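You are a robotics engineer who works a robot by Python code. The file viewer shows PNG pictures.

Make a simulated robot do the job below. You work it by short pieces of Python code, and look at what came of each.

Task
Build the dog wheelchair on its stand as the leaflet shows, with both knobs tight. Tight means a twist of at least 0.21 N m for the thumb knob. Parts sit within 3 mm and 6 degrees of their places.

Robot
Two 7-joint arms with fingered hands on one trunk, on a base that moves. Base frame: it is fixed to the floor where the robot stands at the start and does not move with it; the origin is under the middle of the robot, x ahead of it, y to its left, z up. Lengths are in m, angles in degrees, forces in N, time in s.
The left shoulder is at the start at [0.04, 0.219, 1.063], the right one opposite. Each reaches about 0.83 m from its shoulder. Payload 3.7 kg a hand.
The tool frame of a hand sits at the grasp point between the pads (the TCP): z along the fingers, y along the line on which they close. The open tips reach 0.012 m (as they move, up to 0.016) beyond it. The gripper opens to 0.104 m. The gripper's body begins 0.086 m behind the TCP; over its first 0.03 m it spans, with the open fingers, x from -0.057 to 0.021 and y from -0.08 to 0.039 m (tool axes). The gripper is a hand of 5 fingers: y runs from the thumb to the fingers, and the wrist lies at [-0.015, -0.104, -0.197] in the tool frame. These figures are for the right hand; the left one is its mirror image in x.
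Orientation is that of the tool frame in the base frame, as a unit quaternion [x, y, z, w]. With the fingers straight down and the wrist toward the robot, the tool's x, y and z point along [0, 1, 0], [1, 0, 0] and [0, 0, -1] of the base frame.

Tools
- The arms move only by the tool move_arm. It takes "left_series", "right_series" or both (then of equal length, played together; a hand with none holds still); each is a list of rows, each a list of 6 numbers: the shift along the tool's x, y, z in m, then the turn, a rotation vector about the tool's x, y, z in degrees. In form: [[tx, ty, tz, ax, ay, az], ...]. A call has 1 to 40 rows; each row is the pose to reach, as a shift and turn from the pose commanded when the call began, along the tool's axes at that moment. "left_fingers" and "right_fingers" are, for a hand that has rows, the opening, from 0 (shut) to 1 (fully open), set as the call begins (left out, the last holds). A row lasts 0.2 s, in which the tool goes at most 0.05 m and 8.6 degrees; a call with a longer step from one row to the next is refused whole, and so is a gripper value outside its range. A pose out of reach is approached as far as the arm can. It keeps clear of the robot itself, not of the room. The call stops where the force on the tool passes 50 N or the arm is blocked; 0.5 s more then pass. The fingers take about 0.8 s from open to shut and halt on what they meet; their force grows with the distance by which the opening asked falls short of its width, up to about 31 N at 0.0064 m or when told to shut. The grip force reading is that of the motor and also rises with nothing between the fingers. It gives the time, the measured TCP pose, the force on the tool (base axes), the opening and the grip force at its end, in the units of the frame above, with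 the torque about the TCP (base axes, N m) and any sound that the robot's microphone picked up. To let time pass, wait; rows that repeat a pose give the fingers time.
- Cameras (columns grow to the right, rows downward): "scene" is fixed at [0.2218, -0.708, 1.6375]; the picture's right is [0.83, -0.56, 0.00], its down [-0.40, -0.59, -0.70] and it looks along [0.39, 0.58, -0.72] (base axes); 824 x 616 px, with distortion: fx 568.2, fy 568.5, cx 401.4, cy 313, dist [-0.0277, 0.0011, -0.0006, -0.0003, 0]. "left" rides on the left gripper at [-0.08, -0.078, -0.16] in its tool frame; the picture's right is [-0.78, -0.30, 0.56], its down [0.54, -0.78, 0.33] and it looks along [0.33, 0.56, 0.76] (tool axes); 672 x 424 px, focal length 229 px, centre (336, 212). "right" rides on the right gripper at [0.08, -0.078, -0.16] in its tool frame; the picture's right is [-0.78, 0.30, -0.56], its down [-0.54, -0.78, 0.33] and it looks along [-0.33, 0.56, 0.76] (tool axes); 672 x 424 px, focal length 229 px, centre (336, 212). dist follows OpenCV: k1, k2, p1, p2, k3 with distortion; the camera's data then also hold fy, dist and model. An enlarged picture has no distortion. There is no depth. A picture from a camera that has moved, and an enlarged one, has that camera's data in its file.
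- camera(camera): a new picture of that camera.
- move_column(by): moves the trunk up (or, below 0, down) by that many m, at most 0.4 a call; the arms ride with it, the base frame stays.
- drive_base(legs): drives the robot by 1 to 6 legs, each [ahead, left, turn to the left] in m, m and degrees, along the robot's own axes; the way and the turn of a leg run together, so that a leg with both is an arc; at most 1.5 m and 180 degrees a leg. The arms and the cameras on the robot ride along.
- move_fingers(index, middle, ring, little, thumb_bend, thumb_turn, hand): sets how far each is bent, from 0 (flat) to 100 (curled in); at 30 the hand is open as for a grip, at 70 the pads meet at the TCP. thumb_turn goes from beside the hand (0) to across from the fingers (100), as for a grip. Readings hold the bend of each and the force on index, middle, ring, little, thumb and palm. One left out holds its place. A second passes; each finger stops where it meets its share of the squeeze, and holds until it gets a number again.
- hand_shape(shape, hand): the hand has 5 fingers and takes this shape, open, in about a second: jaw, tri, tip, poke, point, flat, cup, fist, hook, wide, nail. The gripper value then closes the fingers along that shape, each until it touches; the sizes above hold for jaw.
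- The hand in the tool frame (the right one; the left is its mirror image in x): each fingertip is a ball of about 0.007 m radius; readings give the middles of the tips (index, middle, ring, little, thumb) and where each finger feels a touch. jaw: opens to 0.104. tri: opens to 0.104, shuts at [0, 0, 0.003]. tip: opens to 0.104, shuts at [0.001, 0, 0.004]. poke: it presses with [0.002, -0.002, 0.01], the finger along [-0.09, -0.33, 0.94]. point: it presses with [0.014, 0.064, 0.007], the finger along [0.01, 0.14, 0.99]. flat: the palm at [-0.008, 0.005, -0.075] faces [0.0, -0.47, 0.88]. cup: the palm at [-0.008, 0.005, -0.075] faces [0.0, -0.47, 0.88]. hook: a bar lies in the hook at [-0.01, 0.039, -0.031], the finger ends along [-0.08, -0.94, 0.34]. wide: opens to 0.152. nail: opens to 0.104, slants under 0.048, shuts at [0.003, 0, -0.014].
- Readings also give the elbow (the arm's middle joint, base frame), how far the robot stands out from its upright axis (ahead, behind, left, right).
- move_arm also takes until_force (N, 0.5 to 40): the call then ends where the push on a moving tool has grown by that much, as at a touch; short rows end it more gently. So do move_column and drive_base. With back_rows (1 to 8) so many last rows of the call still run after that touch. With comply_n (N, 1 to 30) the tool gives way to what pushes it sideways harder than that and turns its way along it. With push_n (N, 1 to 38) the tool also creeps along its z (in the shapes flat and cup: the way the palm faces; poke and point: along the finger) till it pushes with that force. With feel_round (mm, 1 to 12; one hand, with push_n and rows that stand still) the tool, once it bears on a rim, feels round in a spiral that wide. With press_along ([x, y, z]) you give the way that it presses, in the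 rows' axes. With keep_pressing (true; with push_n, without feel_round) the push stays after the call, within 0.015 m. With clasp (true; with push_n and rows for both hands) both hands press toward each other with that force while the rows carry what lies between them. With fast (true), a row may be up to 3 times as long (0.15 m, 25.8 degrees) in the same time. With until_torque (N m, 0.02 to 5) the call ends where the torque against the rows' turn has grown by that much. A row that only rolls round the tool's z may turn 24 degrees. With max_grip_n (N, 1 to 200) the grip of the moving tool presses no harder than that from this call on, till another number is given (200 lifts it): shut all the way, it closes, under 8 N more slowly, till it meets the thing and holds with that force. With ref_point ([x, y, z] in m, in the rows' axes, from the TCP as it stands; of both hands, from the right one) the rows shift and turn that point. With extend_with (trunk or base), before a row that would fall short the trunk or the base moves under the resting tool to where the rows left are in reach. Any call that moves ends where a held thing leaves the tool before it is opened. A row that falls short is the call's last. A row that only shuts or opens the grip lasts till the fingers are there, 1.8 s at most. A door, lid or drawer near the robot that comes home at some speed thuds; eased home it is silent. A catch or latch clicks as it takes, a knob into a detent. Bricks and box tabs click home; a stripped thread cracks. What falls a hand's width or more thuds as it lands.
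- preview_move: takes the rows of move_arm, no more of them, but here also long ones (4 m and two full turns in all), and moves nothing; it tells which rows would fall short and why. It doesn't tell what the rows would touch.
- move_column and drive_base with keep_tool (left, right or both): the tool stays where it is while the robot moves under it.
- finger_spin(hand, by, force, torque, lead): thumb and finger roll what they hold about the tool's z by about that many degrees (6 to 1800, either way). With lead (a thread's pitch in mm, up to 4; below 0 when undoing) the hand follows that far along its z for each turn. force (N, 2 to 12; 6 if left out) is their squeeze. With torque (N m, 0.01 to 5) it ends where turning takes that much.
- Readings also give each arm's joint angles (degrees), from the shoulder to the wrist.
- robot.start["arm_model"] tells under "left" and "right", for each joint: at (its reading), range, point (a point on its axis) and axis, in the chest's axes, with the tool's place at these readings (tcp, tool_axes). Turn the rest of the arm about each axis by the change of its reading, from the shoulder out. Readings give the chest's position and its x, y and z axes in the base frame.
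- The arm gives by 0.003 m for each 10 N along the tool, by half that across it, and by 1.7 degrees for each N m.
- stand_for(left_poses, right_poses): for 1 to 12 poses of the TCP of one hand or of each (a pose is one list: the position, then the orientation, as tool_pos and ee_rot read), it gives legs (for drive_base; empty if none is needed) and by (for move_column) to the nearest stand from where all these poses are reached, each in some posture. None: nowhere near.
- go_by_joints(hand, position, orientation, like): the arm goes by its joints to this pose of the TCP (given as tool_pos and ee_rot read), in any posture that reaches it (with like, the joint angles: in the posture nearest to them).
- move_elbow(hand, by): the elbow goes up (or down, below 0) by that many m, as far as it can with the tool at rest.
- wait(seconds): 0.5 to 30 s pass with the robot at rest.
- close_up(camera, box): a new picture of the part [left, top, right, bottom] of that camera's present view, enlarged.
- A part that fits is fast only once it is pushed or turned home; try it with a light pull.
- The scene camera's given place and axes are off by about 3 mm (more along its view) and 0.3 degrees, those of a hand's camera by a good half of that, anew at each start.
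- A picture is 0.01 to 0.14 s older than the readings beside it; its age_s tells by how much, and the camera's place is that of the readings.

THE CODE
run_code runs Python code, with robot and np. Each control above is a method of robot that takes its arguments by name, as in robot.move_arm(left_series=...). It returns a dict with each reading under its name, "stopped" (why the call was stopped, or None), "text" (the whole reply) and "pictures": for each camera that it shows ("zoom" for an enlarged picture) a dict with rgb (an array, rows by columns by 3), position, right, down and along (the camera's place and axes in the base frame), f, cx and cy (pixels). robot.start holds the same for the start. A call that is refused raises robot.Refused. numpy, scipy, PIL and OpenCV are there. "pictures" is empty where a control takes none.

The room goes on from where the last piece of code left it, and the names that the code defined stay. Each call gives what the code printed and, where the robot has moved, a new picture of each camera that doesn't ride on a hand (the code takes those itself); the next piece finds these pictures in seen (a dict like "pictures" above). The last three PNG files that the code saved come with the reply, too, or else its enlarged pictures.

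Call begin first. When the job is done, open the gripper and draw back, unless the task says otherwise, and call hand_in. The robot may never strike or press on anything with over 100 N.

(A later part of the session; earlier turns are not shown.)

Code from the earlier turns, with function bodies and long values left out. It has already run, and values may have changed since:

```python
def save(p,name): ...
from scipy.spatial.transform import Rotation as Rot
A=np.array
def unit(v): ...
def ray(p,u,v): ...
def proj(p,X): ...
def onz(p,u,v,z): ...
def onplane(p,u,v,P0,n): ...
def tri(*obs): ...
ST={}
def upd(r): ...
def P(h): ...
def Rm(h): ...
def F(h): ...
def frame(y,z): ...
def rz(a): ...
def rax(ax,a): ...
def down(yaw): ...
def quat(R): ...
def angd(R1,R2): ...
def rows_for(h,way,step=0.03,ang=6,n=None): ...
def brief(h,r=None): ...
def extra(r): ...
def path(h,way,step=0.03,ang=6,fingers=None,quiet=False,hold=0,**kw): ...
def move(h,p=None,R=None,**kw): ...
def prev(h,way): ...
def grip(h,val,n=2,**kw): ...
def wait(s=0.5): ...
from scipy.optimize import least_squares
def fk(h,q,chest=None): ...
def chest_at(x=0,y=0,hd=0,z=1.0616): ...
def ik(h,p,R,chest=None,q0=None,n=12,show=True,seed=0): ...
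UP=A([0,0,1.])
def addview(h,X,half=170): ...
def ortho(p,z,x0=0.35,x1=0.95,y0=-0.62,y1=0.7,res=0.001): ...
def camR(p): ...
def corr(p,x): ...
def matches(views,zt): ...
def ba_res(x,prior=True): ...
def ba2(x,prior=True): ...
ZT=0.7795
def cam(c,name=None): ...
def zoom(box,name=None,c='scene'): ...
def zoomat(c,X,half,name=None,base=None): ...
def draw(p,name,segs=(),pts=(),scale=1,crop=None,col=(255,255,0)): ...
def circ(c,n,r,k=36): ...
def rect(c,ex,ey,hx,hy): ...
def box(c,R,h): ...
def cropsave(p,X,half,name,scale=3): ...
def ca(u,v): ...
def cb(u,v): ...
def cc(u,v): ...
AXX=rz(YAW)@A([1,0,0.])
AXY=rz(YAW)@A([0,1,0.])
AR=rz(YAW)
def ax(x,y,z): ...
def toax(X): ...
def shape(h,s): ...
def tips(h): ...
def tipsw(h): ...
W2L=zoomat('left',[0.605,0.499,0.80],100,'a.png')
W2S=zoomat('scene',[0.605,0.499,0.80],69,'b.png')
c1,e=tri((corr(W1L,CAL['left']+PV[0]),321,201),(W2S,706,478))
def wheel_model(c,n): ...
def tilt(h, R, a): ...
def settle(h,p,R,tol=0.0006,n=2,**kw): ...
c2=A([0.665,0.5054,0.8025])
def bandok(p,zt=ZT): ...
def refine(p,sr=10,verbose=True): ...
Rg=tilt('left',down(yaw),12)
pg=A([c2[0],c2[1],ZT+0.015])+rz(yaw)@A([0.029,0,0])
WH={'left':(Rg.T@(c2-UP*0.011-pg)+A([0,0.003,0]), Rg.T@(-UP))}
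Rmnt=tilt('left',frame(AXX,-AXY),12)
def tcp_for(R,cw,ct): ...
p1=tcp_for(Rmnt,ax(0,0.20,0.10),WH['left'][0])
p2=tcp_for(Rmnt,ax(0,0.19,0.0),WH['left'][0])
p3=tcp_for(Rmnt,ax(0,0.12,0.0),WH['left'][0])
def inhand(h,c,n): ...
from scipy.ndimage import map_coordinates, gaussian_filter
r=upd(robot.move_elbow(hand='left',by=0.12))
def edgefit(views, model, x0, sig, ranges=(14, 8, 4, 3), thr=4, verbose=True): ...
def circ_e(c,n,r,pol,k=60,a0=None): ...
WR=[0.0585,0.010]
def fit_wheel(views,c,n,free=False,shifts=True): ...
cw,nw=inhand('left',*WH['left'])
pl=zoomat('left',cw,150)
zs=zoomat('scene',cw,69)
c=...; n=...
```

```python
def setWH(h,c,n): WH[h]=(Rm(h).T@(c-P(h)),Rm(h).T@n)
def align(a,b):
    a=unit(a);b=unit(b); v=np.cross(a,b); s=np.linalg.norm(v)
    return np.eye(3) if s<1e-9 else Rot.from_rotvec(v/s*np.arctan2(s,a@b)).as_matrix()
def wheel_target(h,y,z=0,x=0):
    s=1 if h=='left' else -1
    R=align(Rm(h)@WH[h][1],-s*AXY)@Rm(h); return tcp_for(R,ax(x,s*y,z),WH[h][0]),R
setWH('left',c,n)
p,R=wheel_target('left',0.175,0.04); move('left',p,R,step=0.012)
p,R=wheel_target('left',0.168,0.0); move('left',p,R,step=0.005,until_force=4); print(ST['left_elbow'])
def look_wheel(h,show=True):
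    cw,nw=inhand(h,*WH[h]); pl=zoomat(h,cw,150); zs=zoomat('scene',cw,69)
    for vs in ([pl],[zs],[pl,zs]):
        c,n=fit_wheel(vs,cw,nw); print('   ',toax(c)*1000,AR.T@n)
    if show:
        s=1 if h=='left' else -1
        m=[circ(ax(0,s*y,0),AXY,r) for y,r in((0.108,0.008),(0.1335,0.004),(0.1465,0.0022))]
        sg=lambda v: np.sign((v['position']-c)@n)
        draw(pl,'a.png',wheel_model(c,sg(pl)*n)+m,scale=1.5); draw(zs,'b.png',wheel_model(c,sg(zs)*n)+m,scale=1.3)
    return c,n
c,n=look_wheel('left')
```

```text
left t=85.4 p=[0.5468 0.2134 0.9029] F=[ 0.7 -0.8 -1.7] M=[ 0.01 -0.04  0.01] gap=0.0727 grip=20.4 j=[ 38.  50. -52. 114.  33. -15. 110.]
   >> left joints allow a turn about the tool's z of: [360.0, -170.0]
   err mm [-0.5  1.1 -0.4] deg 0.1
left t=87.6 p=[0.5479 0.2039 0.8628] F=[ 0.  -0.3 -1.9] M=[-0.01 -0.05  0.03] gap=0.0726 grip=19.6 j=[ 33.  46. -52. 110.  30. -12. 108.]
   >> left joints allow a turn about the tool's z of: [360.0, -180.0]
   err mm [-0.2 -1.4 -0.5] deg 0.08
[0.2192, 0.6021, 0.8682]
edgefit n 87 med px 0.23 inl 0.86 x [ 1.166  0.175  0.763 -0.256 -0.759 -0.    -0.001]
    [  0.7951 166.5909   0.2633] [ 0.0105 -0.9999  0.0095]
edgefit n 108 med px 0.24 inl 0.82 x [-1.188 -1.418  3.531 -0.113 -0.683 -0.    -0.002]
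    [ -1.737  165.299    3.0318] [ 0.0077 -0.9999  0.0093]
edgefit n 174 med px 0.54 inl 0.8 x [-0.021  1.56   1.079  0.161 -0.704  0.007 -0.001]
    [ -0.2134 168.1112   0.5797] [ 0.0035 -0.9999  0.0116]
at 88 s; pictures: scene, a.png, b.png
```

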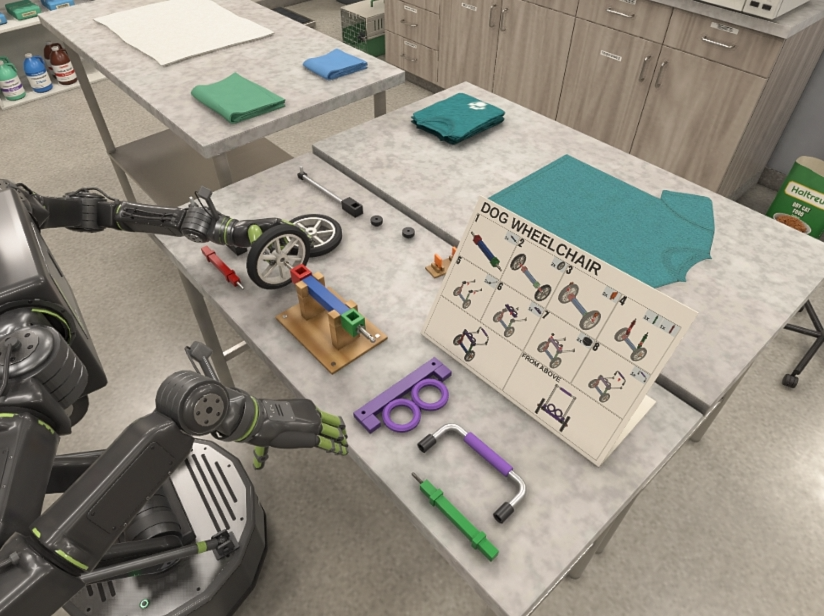

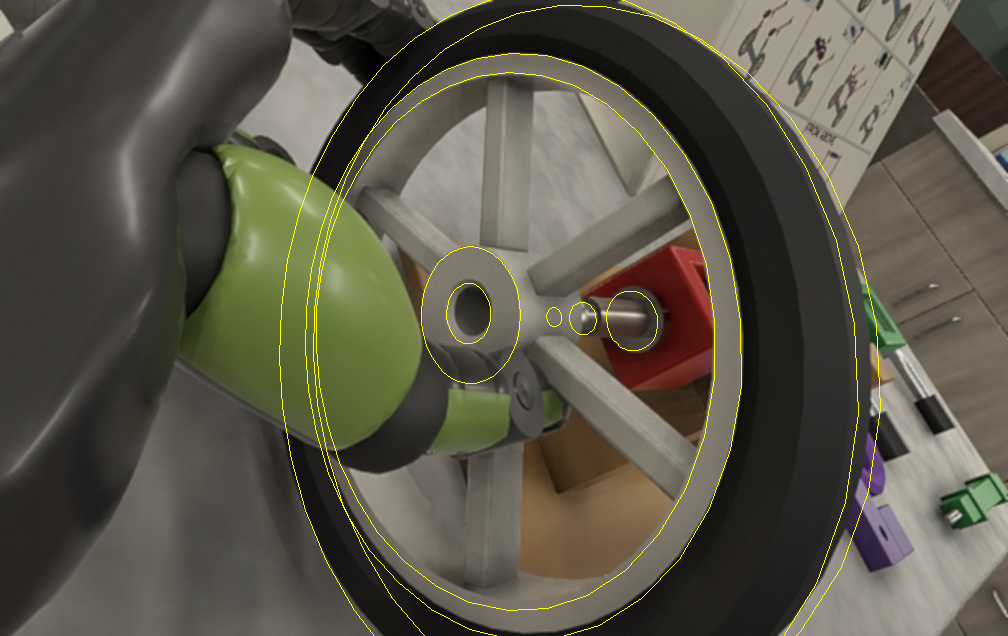

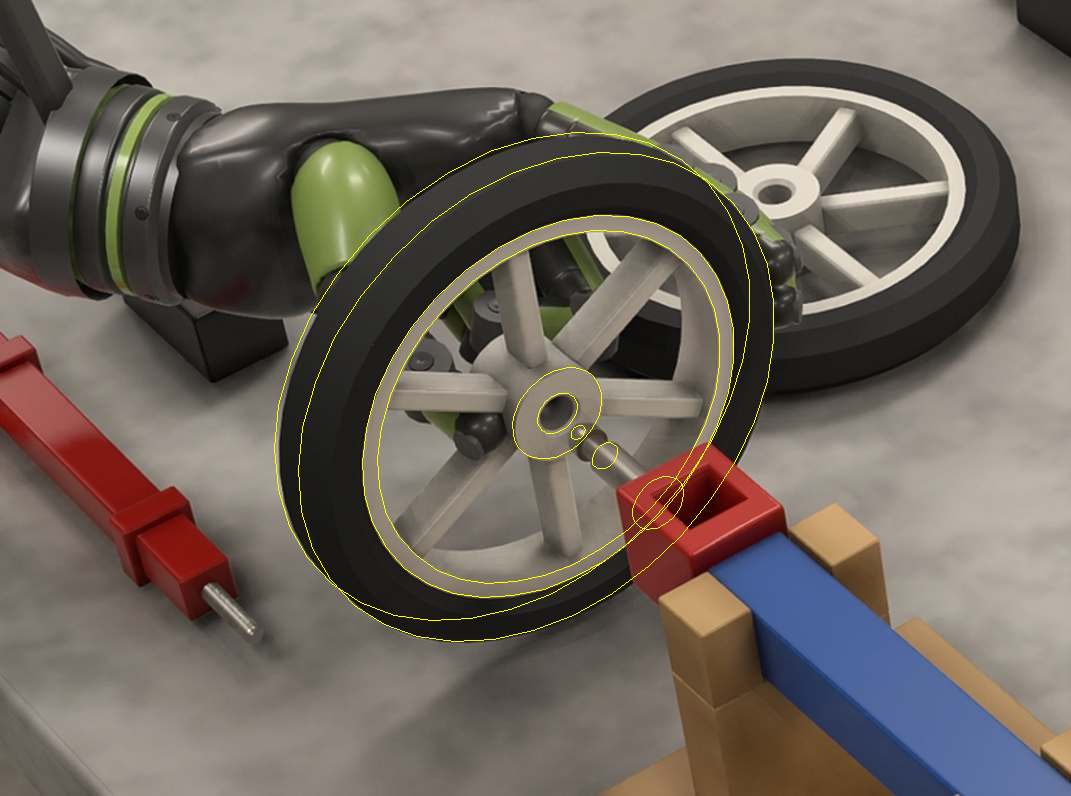

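```python
setWH('left',c,n)
def rep(h):
    cw,nw=inhand(h,*WH[h]); print('   wheel',(toax(cw)*1000).round(1),'F',(AR.T@F(h)).round(1),'M',(AR.T@A(ST[h+'_moment'])).round(2),ST[h+'_finger forces'])
p,R=wheel_target('left',0.150); move('left',p,R,step=0.002,until_force=5); rep('left')
if not ST['stopped']:
    move('left',P('left')-AXY*0.015,None,step=0.002,until_force=6); rep('left')
c,n=look_wheel('left')
```

```text
left t=89.9 p=[0.5502 0.186  0.8636] F=[-0.1  1.3  0.8] M=[-0.06  0.03 -0.04] gap=0.0719 grip=20.3 j=[ 35.  43. -54. 110.  26. -14. 112.]
   >> left joints allow a turn about the tool's z of: [360.0, -180.0]
   err mm [-0.2  0.1  1.4] deg 0.55
   wheel [ -0.1 150.    1.5] F [0.1 1.3 0.8] M [-0.06  0.04 -0.04] [10.8, 10.3, 0.0, 0.0, 27.5, 0.1]
left t=91.8 p=[0.5517 0.1727 0.8628] F=[-0.7  2.1  1.4] M=[-0.07  0.03 -0.05] gap=0.0719 grip=19.9 j=[ 35.  41. -53. 109.  25. -16. 112.]
   >> left joints allow a turn about the tool's z of: [360.0, -180.0]
   err mm [-0.3  1.6 -0.8] deg None
   wheel [ -0.3 136.7   0.7] F [-0.4  2.2  1.4] M [-0.07  0.04 -0.05] [10.8, 10.6, 0.0, 0.0, 27.6, 0.0]
edgefit n 86 med px 0.19 inl 0.87 x [ 1.037 -0.974  0.619 -0.318  0.242  0.    -0.001]
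    [  0.6475 135.5799   1.3539] [ 0.0065 -1.     -0.002 ]
edgefit n 95 med px 0.24 inl 0.87 x [-1.241 -2.338  1.978 -0.071  0.244  0.001 -0.001]
    [ -1.7816 134.5062   2.7126] [ 0.0025 -1.     -0.0003]
edgefit n 144 med px 0.41 inl 0.72 x [ 0.152  0.575  0.696  0.159  1.566  0.001 -0.   ]
    [ -0.0406 137.2264   1.4302] [-0.0105 -0.9998 -0.0197]
at 92 s; pictures: scene, a.png, b.png
```

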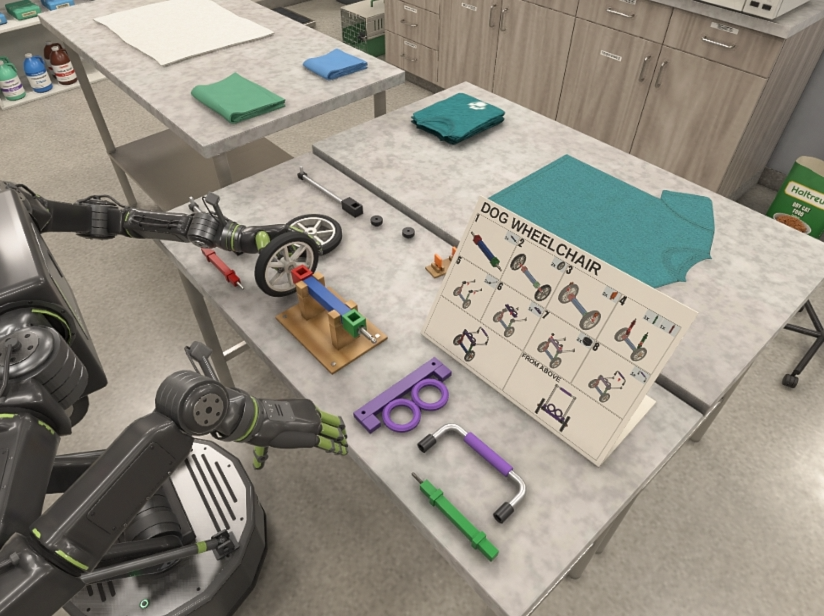

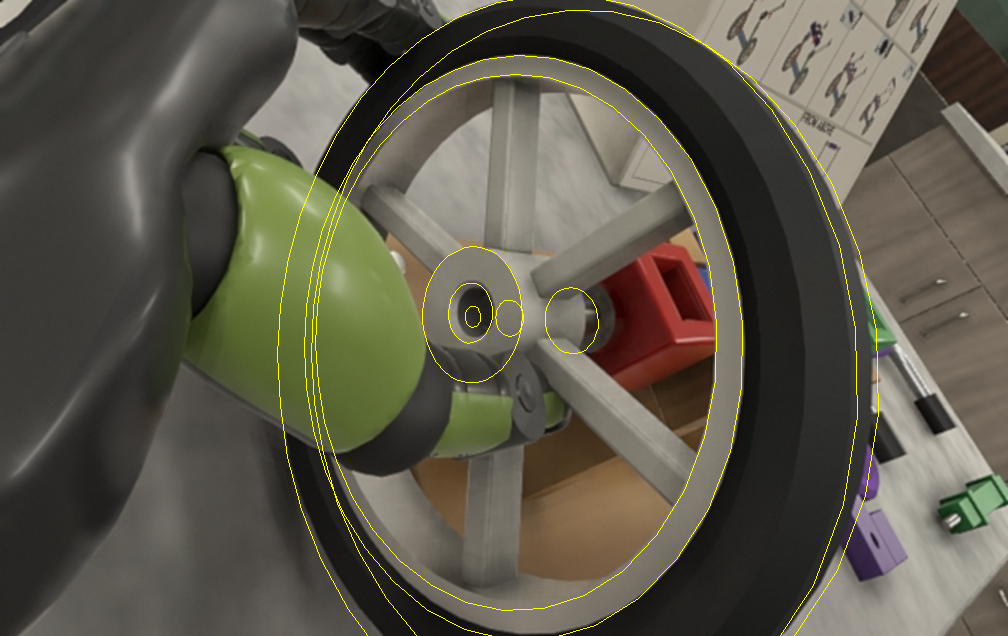

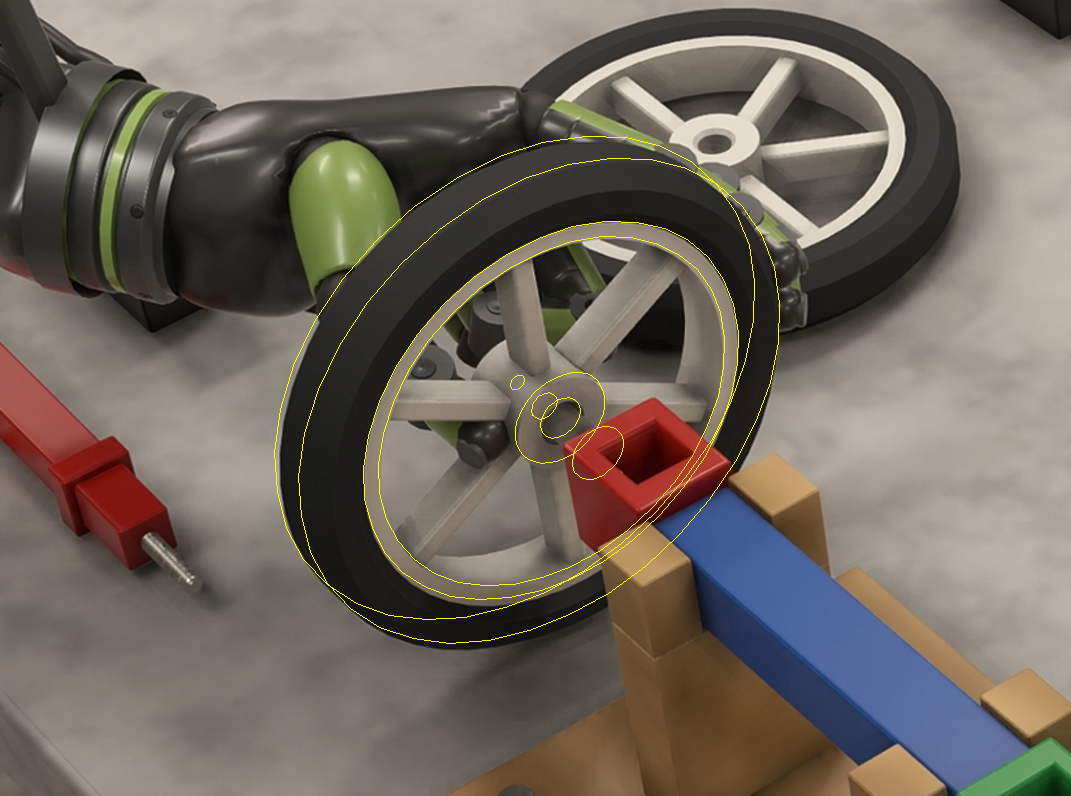

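```python
move('left',P('left')-AXY*0.022,None,step=0.0015,until_force=6); rep('left')
c,n=look_wheel('left')
zs=zoomat('scene',ax(0,0,0),69); draw(zs,'c.png',[rect(ax(0,s*0.0846,0.0176),AXX,AXY,0.0094,0.0094) for s in(1,-1)],scale=1.3);
```

```text
left t=95.2 p=[0.5552 0.1515 0.8643] F=[-1.5  5.4  1.9] M=[-0.05  0.03 -0.19] gap=0.0719 grip=19.9 j=[ 35.  37. -53. 108.  23. -19. 111.]
   >> left joints allow a turn about the tool's z of: [360.0, -180.0]
   err mm [0.8 0.6 1.5] deg None
   wheel [  0.6 115.2   2.2] F [-0.8  5.5  1.9] M [-0.05  0.04 -0.19] [10.5, 10.5, 0.1, 0.1, 28.7, 0.0]
edgefit n 80 med px 0.21 inl 0.89 x [ 0.591 -0.744 -1.128  0.076  0.166  0.    -0.001]
    [  1.0957 114.4025   1.0633] [ 0.0006 -1.      0.0041]
edgefit n 84 med px 0.23 inl 0.94 x [-2.035 -1.573  0.297  0.143  0.135  0.    -0.001]
    [ -1.6119 113.9025   2.4879] [-0.0003 -1.      0.0051]
edgefit n 132 med px 0.43 inl 0.77 x [-0.527  1.37  -0.958  0.502  1.663 -0.005 -0.   ]
    [  0.2457 116.6381   1.2331] [-0.0168 -0.9997 -0.0167]
at 95 s; pictures: scene, a.png, b.png, c.png
```

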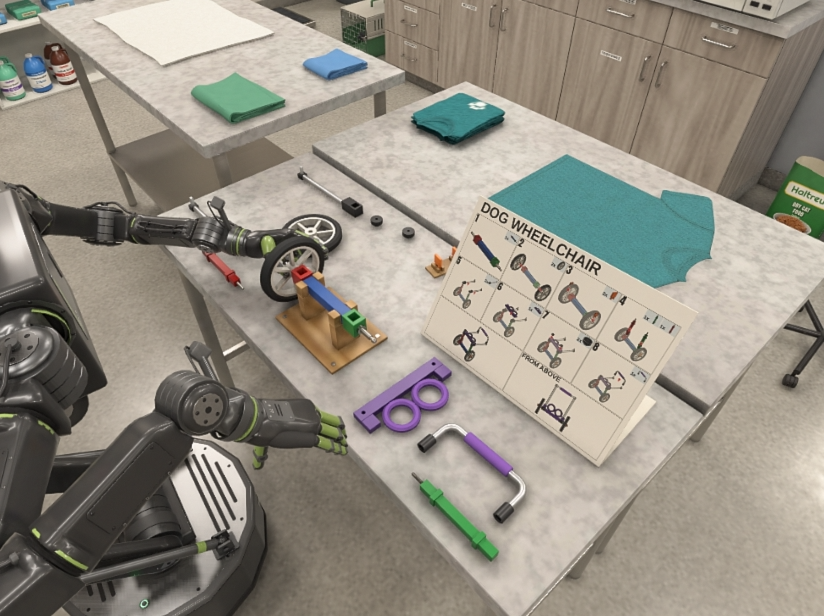

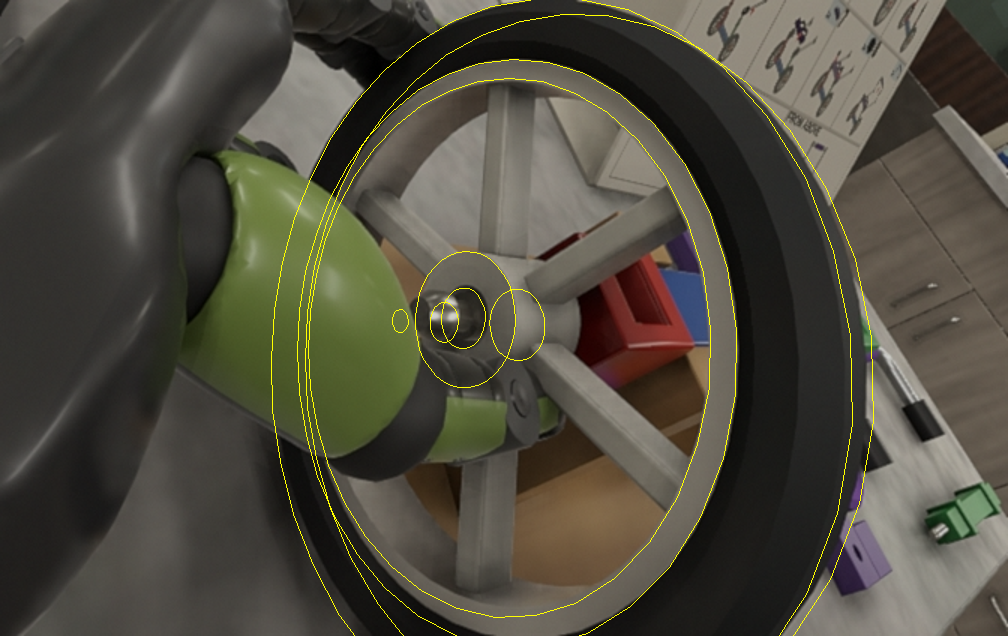

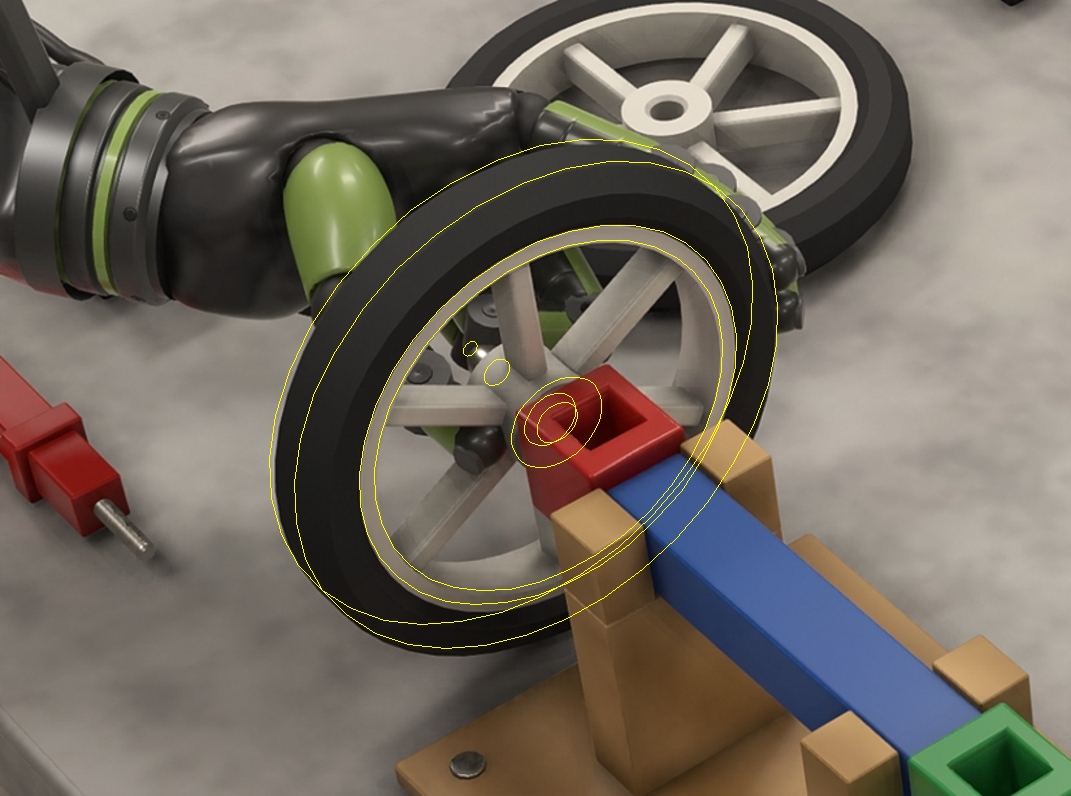

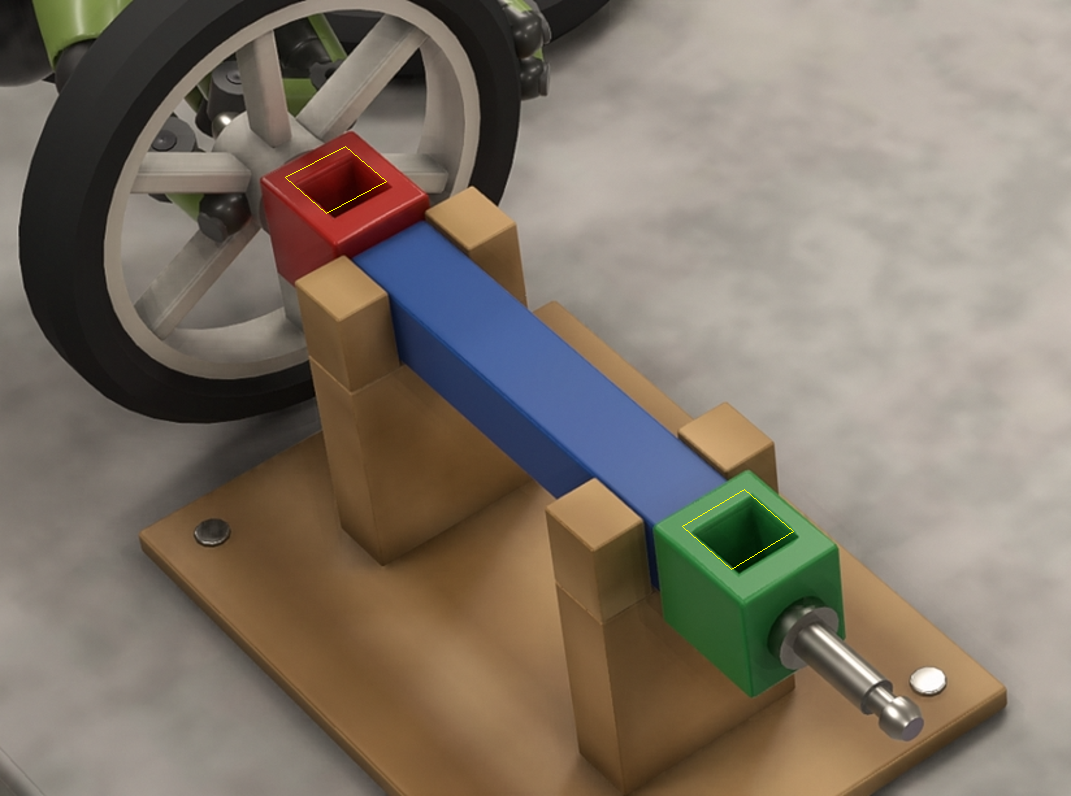

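```python
move('left',P('left')-AXY*0.002,None,step=0.0007,until_force=4); rep('left')
move('left',P('left')+AXY*0.002,None,step=0.001); rep('left')
grip('left',0.97,n=4); print(ST['left_finger forces'],tips('left').tolist())
move('left',P('left')+AXY*0.04,None,step=0.004,until_force=3)
pl=zoomat('left',ax(0,0.13,0),70,'a.png'); zs=zoomat('scene',ax(0,0.02,0),69); draw(zs,'c.png',[rect(ax(0,s*0.0846,0.0176),AXX,AXY,0.0094,0.0094) for s in(1,-1)],scale=1.3);
```

```text
left t=96.7 p=[0.555  0.1515 0.8643] F=[-0.6  2.8  3. ] M=[-0.07  0.03 -0.06] gap=0.0719 grip=19.9 j=[ 35.  37. -53. 108.  24. -18. 111.] STOP:stopped in row 3 (left hand): the force on the tool changed by as much as was asked; the commanded pose now lies on the row's line, as far along as the tool got
   >> left joints allow a turn about the tool's z of: [360.0, -180.0] | stopped in row 3 (left hand): the force on the tool changed by as much as was asked; the commanded pose now lies on the row's line, as far along as the tool got
   err mm [-0.4  2.   0. ] deg None
   wheel [  0.4 115.4   2.2] F [-0.3  2.9  3. ] M [-0.07  0.04 -0.06] [10.7, 10.7, 0.0, 0.1, 28.2, 0.1]
left t=97.6 p=[0.5552 0.1524 0.8629] F=[ 0.5 -0.5  2. ] M=[-0.03  0.06  0.02] gap=0.0719 grip=19.9 j=[ 35.  37. -53. 108.  24. -18. 111.]
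   >> left joints allow a turn about the tool's z of: [360.0, -170.0]
   err mm [ 0.4 -1.1 -1.4] deg None
   wheel [  0.7 116.3   0.8] F [ 0.4 -0.6  2. ] M [-0.02  0.06  0.02] [10.9, 10.8, 0.0, 0.0, 27.7, 0.0]
left t=99.5 p=[0.5547 0.1531 0.8624] F=[ 0.3 -0.1  0.7] M=[-0.01 -0.01  0.03] gap=0.0995 grip=0.1 j=[ 35.  37. -53. 108.  24. -18. 110.]
   >> left joints allow a turn about the tool's z of: [360.0, -170.0]
[0.0, 0.0, 0.0, 0.0, 0.0, 0.1] [[-0.0086, 0.0579, 0.0032], [0.0089, 0.0583, 0.0041], [0.0246, -0.0071, -0.0551], [0.036, -0.0082, -0.0614], [-0.0004, -0.0584, 0.0027]]
left t=102.2 p=[0.5498 0.1932 0.8623] F=[ 0.1 -0.3  0.3] M=[-0.02 -0.01 -0.02] gap=0.0995 grip=0.0 j=[ 35.  45. -54. 110.  28. -13. 110.]
   >> left joints allow a turn about the tool's z of: [360.0, -180.0]
   err mm [ 0.   0.4 -0.1] deg None
at 102 s; pictures: scene, a.png, c.png
```

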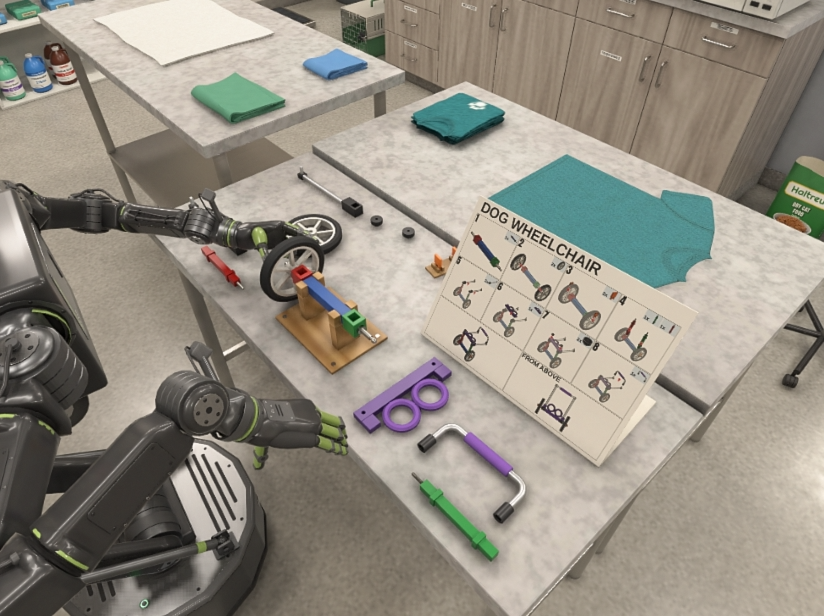

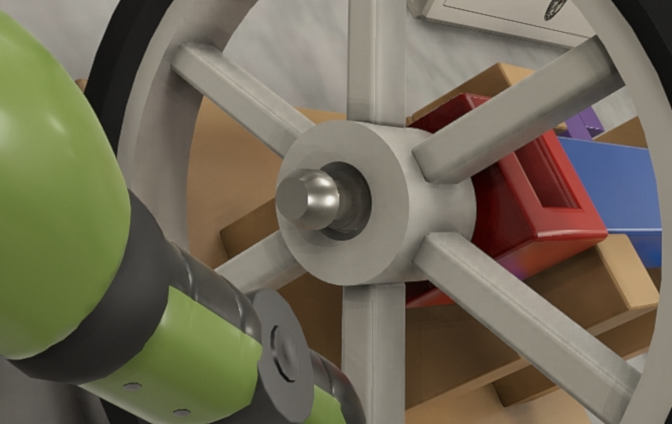

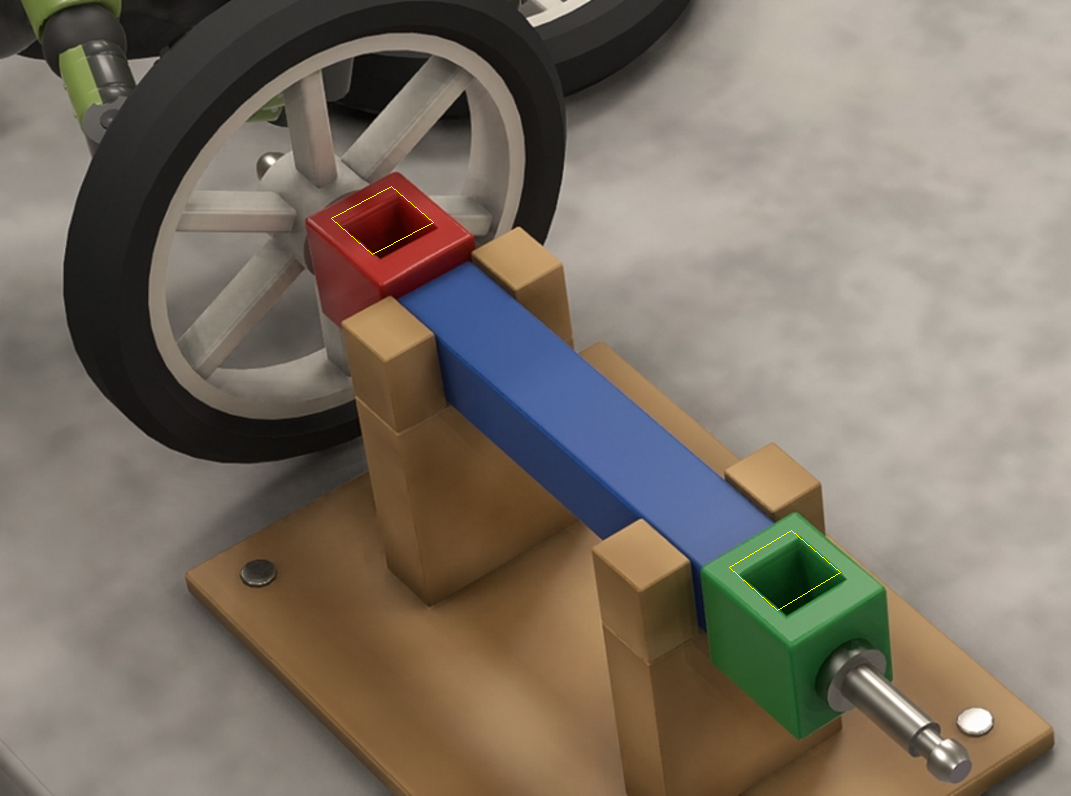

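```python
move('left',P('left')+UP*0.10+AXY*0.02,None,step=0.015)
move('left',[0.42,0.48,1.0],down(-10),step=0.025,ang=5); print(ST['left_elbow'])
Rm_r=tilt('right',frame(AXX,AXY),10); pm=ax(0.027,-0.17,0)
for b in [(0.04,0,0),(0.08,0,7),(0.08,0.08,7),(0.08,-0.08,7),(0.0,0.05,0)]:
    print(b); ik('right',pm,Rm_r,chest_at(*b,1.055),q0=[60,40,-60,80,-60,40,-150],n=1)
for b in [(0.07,0.34,0),(0.07,0.40,0)]:
    print(b); ik('right',A([c1[0],c1[1],ZT+0.015])+rz(7.3)@A([0.030,0,0]),tilt('right',down(7.3),12),chest_at(*b,1.055),n=1)
```

```text
left t=104.0 p=[0.5477 0.2118 0.9621] F=[-0.5  0.3 -0.5] M=[-0.02  0.01  0.01] gap=0.0995 grip=0.0 j=[ 48.  52. -54. 118.  40. -22. 113.]
   >> left joints allow a turn about the tool's z of: [360.0, -160.0]
   err mm [ 0.4 -1.2 -0.2] deg None
left t=108.4 p=[0.4206 0.479  0.9986] F=[-1.  -0.4  0. ] M=[0.02 0.   0.03] gap=0.0995 grip=0.1 j=[ 88.  83. -57. 128.  88. -85.  35.]
   >> left joints allow a turn about the tool's z of: [190.0, -140.0]
   err mm [ 0.6 -1.  -1.4] deg 0.22
[0.1331, 0.6991, 1.0705]
(0.04, 0, 0)
  q [  31.   36.  -23.   84.  -69.   49. -163.] margin 9 elbow [ 0.23 -0.4   0.84] wrist [ 0.51 -0.34  0.88]
(0.08, 0, 7)
  q [  12.   49.  -13.  100.  -62.   40. -163.] margin 9 elbow [ 0.24 -0.44  0.85] wrist [ 0.51 -0.34  0.88]
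(0.08, 0.08, 7)
  q [   8.   40.    9.   92.  -68.   63. -164.] margin 8 elbow [ 0.22 -0.33  0.82] wrist [ 0.51 -0.34  0.88]
(0.08, -0.08, 7)
  q [  23.   49.  -32.  104.  -72.   26. -152.] margin 20 elbow [ 0.27 -0.51  0.86] wrist [ 0.51 -0.34  0.88]
(0.0, 0.05, 0)
  q [  37.   29.  -11.   67.  -74.   64. -169.] margin 3 elbow [ 0.22 -0.32  0.84] wrist [ 0.51 -0.34  0.88]
(0.07, 0.34, 0)
  q [  93.    9. -107.   73. -122.   66. -115.] margin 32 elbow [0.43 0.09 1.06] wrist [0.57 0.33 0.99]
(0.07, 0.4, 0)
  q [  93.   18. -107.   80. -124.   65. -117.] margin 40 elbow [0.42 0.1  1.07] wrist [0.57 0.33 0.99]
at 108 s; pictures: scene
```

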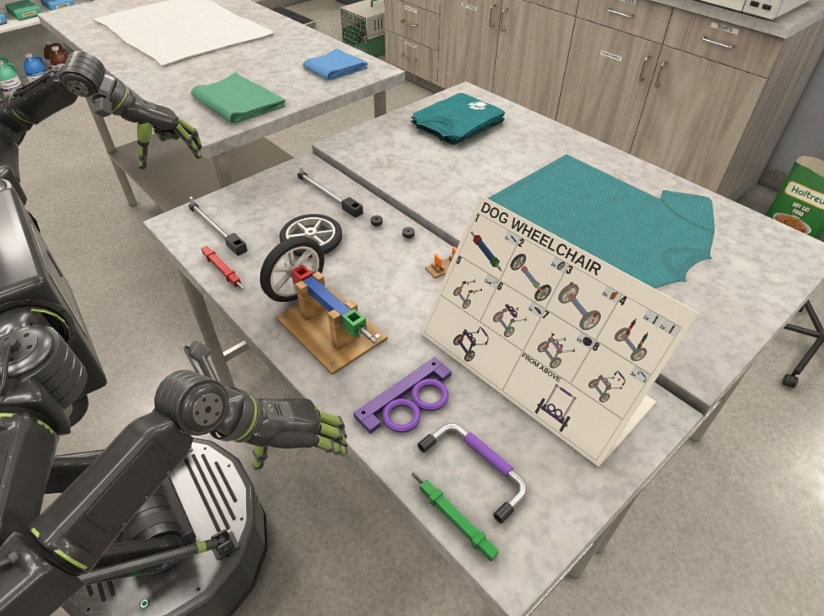

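```python
def base(): return A(ST['robot x, y, heading'],float)
def drive_to(x,y,hd=0,**kw):
    b=base(); d=rz(-b[2])@A([x-b[0],y-b[1],0])
    r=upd(robot.drive_base(legs=[[float(d[0]),float(d[1]),float(hd-b[2])]],**kw)); extra(r); print('base',base(),r['stopped'])
move('right',[0.40,-0.15,1.05],down(0),step=0.025)
shape('right','tri')
drive_to(0.07,0.35)
yaw=7.3; Rg=tilt('right',down(yaw),12); pg=A([c1[0],c1[1],ZT+0.015])+rz(yaw)@A([0.029,0,0])
move('right',pg+UP*0.22,Rg,step=0.025); print(ST['right_elbow'])
move('right',pg+UP*0.10,Rg,step=0.02); print(ST['right_elbow'])
pl=zoomat('right',c1,130); draw(pl,'a.png',wheel_model(c1-UP*0.012,UP),scale=1.5);
```

```text
right t=110.5 p=[ 0.4014 -0.1498  1.0501] F=[-0.1 -0.7  0.5] M=[ 0.03  0.01 -0.02] gap=0.1037 grip=0.2 j=[ 102.   79.  -58.  127.  -89.   99. -133.]
   >> right joints allow a turn about the tool's z of: [140.0, -30.0]
   err mm [1.4 0.2 0.1] deg 0.11
tri 0.1021 [[0.009, 0.0573, 0.0027], [-0.0094, 0.0598, 0.0039], [-0.0255, -0.0074, -0.0528], [-0.0361, -0.0094, -0.0566], [0.0006, -0.0584, 0.0019]]
base [0.0685 0.3443 0.2   ] None
right t=117.6 p=[0.6786 0.3169 1.0141] F=[-0.2 -0.1  0.2] M=[0.02 0.02 0.01] gap=0.1021 grip=0.2 j=[ 102.   10.  -79.   69. -119.   91. -136.]
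   >> right joints allow a turn about the tool's z of: [70.0, -30.0]
   err mm [-0.8 -3.1 -0.4] deg 0.17
[0.4193, 0.0944, 1.1255]
right t=119.3 p=[0.6799 0.3222 0.8949] F=[ 0.1 -0.1  0.2] M=[ 0.05  0.03 -0.02] gap=0.1021 grip=0.0 j=[  92.   12.  -86.   75. -126.   83. -127.]
   >> right joints allow a turn about the tool's z of: [70.0, -30.0]
   err mm [0.5 2.2 0.4] deg 0.17
[0.4249, 0.0809, 1.0648]
at 119 s; pictures: scene, a.png
```

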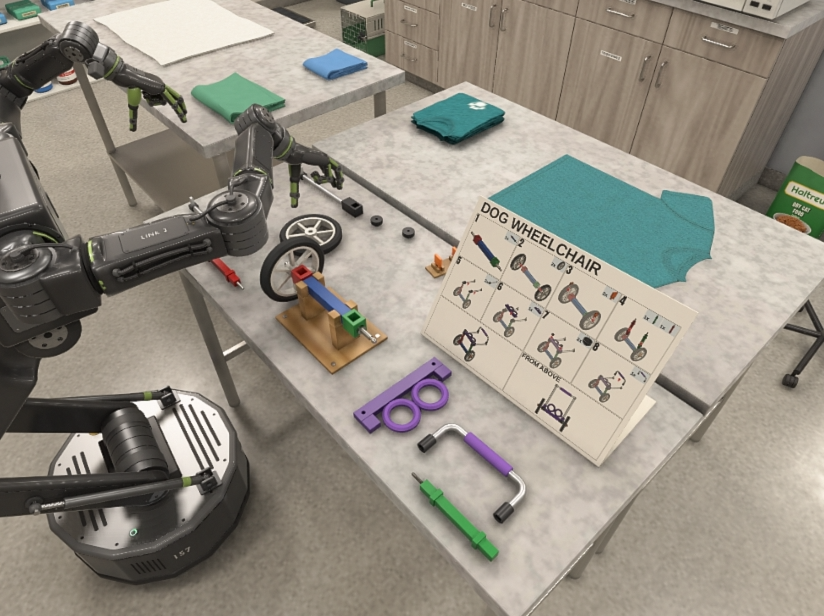

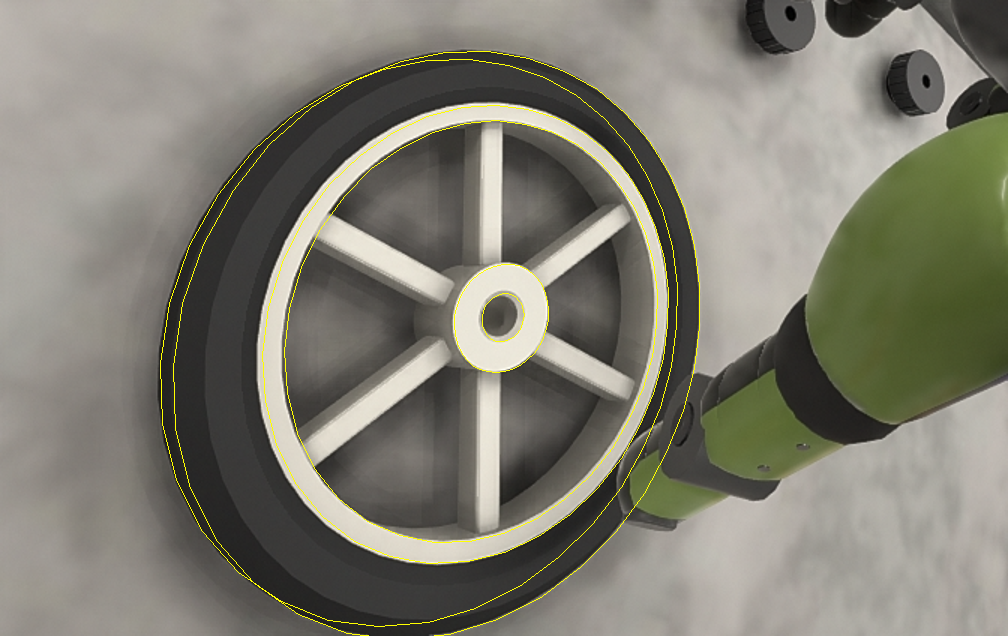

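```python
move('right',pg+UP*0.035,Rg,step=0.01); settle('right',pg+UP*0.035,Rg); print(ST['right_elbow'])
pl=zoomat('right',c1,150); cw,nw=fit_wheel([pl],c1-UP*0.012,UP); print(cw,c1)
assert np.linalg.norm((cw-c1)[:2])<0.003
move('right',pg,Rg,step=0.005,until_force=4); print(ST['right_elbow'])
if not ST['stopped']:
    grip('right',0.0,n=4,max_grip_n=20); print(tips('right').tolist(),ST['right_finger forces'])
    WH['right']=(Rg.T@(c1-UP*0.012-pg)+A([0,0.003,0]), Rg.T@(-UP))
    move('right',P('right')+UP*0.03,None,step=0.006); wait(0.5); brief('right')
    cw,nw=inhand('right',*WH['right']); pl=zoomat('right',cw,150); c,n=fit_wheel([pl],cw,nw); print(c,n); draw(pl,'a.png',wheel_model(c,-n),scale=1.5)
```

```text
right t=121.2 p=[0.6797 0.3188 0.8285] F=[-0.3  0.8  0.1] M=[ 0.01  0.   -0.01] gap=0.1021 grip=0.0 j=[  86.   13.  -89.   76. -131.   78. -123.]
   >> right joints allow a turn about the tool's z of: [70.0, -30.0]
   err mm [ 0.3 -1.2 -1. ] deg 0.17
right t=122.5 p=[0.6796 0.32   0.8301] F=[0.2 0.4 0. ] M=[-0.02  0.   -0.01] gap=0.1021 grip=0.0 j=[  86.   12.  -89.   76. -131.   78. -123.]
   err mm [0.2 0.  0.6] 0.31
[0.4201, 0.0785, 1.035]
edgefit n 107 med px 0.25 inl 0.82 x [ 0.033  1.626  0.474  0.06  -0.009 -0.    -0.002]
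[0.6506 0.3179 0.7919] [0.6506 0.3163 0.8034]
right t=124.5 p=[0.68   0.3205 0.794 ] F=[ 0.2 -0.1 -0.5] M=[-0.01  0.   -0.01] gap=0.1021 grip=0.1 j=[  82.   12.  -90.   75. -135.   75. -122.]
   >> right joints allow a turn about the tool's z of: [70.0, -40.0]
   err mm [ 0.6  0.5 -0.5] deg 0.24
[0.4205, 0.0765, 1.0135]
right t=126.2 p=[0.6799 0.3205 0.7942] F=[-0.6 -0.6  0.5] M=[ 0.01 -0.01 -0.01] gap=0.0806 grip=20.3 j=[  82.   12.  -90.   75. -135.   75. -122.]
   >> right joints allow a turn about the tool's z of: [70.0, -40.0]
[[0.0079, 0.0494, 0.0035], [-0.0084, 0.0493, 0.0035], [-0.0246, -0.0073, -0.0619], [-0.0356, -0.0081, -0.067], [-0.0008, -0.0469, 0.0028]] [10.3, 9.7, 0.0, 0.0, 20.1, 0.1]
right t=127.8 p=[0.6804 0.3219 0.8245] F=[ 0.  -0.3 -0.7] M=[-0.01  0.    0.01] gap=0.0801 grip=20.3 j=[  85.   12.  -89.   76. -132.   78. -123.]
   >> right joints allow a turn about the tool's z of: [70.0, -30.0]
   err mm [0.5 1.4 0.3] deg None
right t=128.3 p=[0.6804 0.322  0.8243] F=[ 0.   0.5 -1.1] M=[ 0.   -0.05  0.01] gap=0.0801 grip=20.1 j=[  85.   12.  -89.   76. -132.   78. -123.]
edgefit n 85 med px 0.22 inl 0.82 x [-4.222 -0.847 -1.207  0.854  0.858 -0.    -0.001]
[0.6504 0.318  0.8199] [ 0.006  -0.0153 -0.9999]
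at 128 s; pictures: scene, a.png
```

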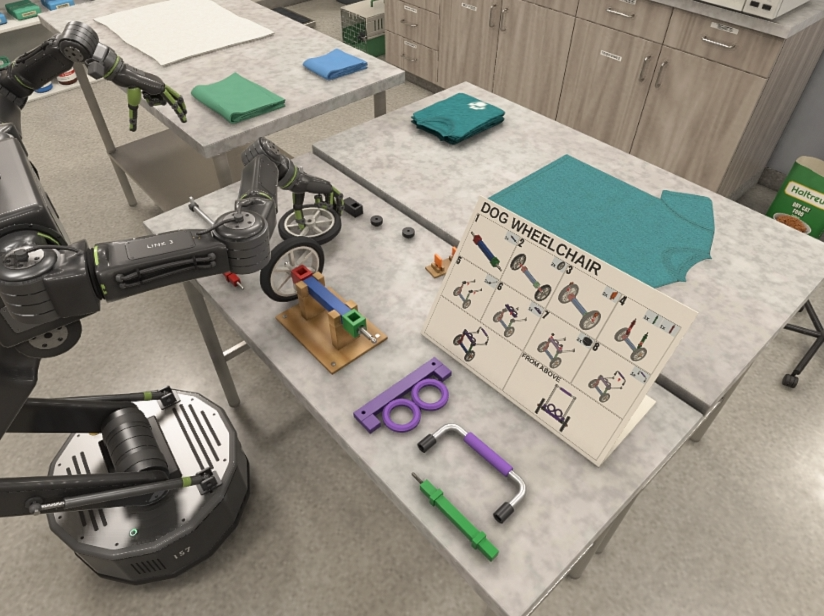

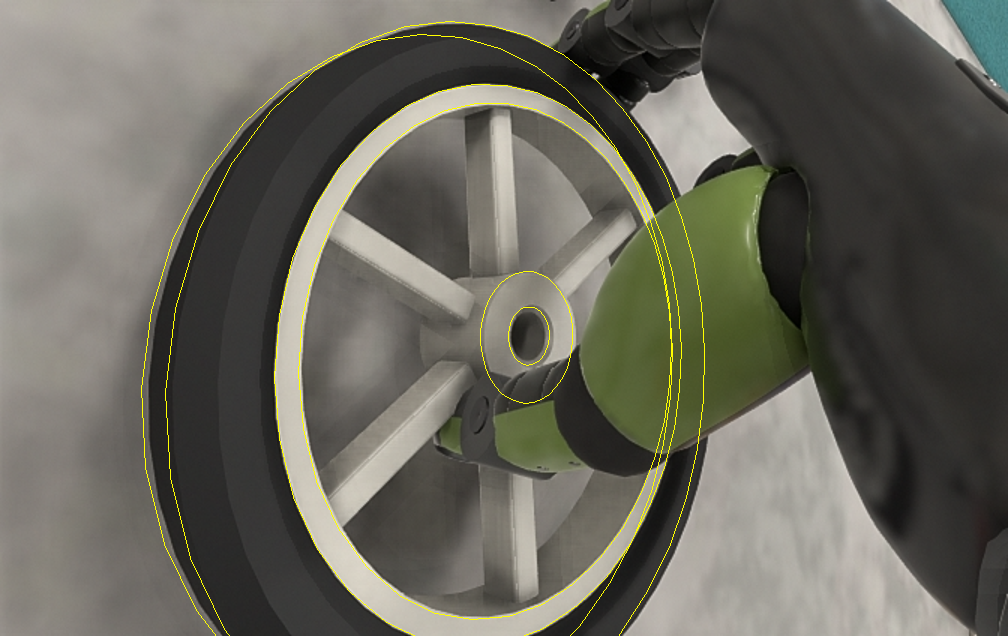

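```python
setWH('right',c,n)
move('right',P('right')+UP*0.24,None,step=0.02)
move('right',[0.53,0.17,1.06],None,step=0.02)
move('left',P('left')+UP*0.04,None)
drive_to(0.06,-0.08)
Rm_r=tilt('right',frame(AXX,AXY),12); Rm_r=align(Rm_r@WH['right'][1],AXY)@Rm_r
p1=tcp_for(Rm_r,ax(0,-0.20,0.10),WH['right'][0]); p2=tcp_for(Rm_r,ax(0,-0.175,0.0),WH['right'][0]); p3=tcp_for(Rm_r,ax(0,-0.118,0.0),WH['right'][0])
prev('right',[(p1,Rm_r),(p2,Rm_r),(p3,Rm_r)])
sols=ik('right',p2,Rm_r,n=10)
```

```text
right t=131.6 p=[0.6796 0.3233 1.0651] F=[ 0.4 -0.2 -1.9] M=[-0.02 -0.02  0.02] gap=0.0796 grip=20.3 j=[ 107.    7.  -77.   62. -117.   93. -140.]
   >> right joints allow a turn about the tool's z of: [60.0, -30.0]
   err mm [-0.8  1.3  0.8] deg None
right t=134.4 p=[0.5313 0.1661 1.0589] F=[-0.2 -0.5 -1.9] M=[-0.01 -0.02 -0.01] gap=0.0793 grip=20.3 j=[ 108.   44.  -72.  112. -104.  103. -128.]
   >> right joints allow a turn about the tool's z of: [130.0, -40.0]
   err mm [ 1.3 -3.9 -1.1] deg None
left t=135.3 p=[0.4497 0.6626 1.0365] F=[-0.1  0.2  0.2] M=[-0.02 -0.03  0.02] gap=0.0995 grip=0.0 j=[ 93.  79. -53. 123.  92. -93.  35.]
   >> left joints allow a turn about the tool's z of: [160.0, -150.0]
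   err mm [-0.4  0.3 -1.8] deg None
base [ 0.0567 -0.0763  0.2   ] None
every row is in reach
right fingertips at the last pose, as now bent (base frame): [[0.636, -0.074, 0.873], [0.636, -0.077, 0.856], [0.593, -0.155, 0.853], [0.593, -0.162, 0.842], [0.54, -0.088, 0.864]]
  q [  36.   41.  -41.   92.  -67.   32. -158.] margin 14 elbow [ 0.26 -0.49  0.86] wrist [ 0.52 -0.35  0.89]
  q [  78.   50. -105.   92.   36.   20.  124.] margin 42 elbow [ 0.31 -0.53  1.01] wrist [ 0.52 -0.35  0.89]
  q [  23.    7.    3.   92. -105.   70. -155.] margin 17 elbow [ 0.24 -0.34  0.78] wrist [ 0.52 -0.35  0.89]
  q [103. -19. 147.  92. -45. -99. -62.] margin 0 elbow [ 0.4  -0.2   1.11] wrist [ 0.52 -0.35  0.89]
  q [ 67.  51. -89.  92.   8.  17. 146.] margin 26 elbow [ 0.3  -0.53  0.97] wrist [ 0.52 -0.35  0.89]
  q [  26.   26.  -18.   92.  -88.   49. -152.] margin 20 elbow [ 0.24 -0.43  0.81] wrist [ 0.52 -0.35  0.89]
  q [  85.   48. -116.   92. -130.  -24.  -66.] margin 31 elbow [ 0.32 -0.52  1.03] wrist [ 0.52 -0.35  0.89]
at 138 s; pictures: scene
```

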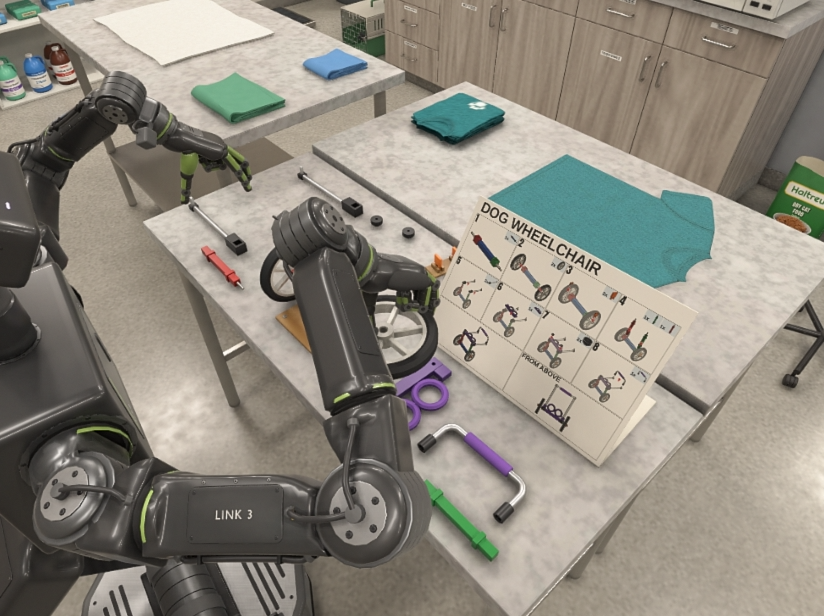

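```python
move('right',p1+UP*0.02,Rm_r,step=0.02,ang=4); print(ST['right_elbow'])
c,n=look_wheel('right')
```

```text
right t=143.4 p=[ 0.5976 -0.1681  0.9853] F=[ 0.5  0.  -1.8] M=[-0.01 -0.01  0.02] gap=0.0801 grip=19.6 j=[  55.   52.  -50.   99.  -64.   31. -141.]
   >> right joints allow a turn about the tool's z of: [140.0, -20.0]
   err mm [-0.7 -0.5  0.6] deg 0.3
[0.2788, -0.5362, 0.9452]
edgefit n 94 med px 0.24 inl 0.84 x [ 0.396 -0.125 -2.378  0.831  1.617 -0.    -0.001]
    [  -0.3459 -200.5089  118.0757] [ 0.0057  0.9994 -0.0331]
edgefit n 90 med px 0.19 inl 0.94 x [-1.152 -1.39   1.483  0.975  1.499 -0.    -0.   ]
    [  -2.0377 -201.5737  121.9371] [ 0.0088  0.9994 -0.0322]
edgefit n 146 med px 0.44 inl 0.75 x [ 1.039  1.92  -3.004  1.461  1.339  0.006 -0.001]
    [   0.544  -198.5581  117.4498] [ 0.0177  0.9993 -0.0331]
at 143 s; pictures: scene, a.png, b.png
```

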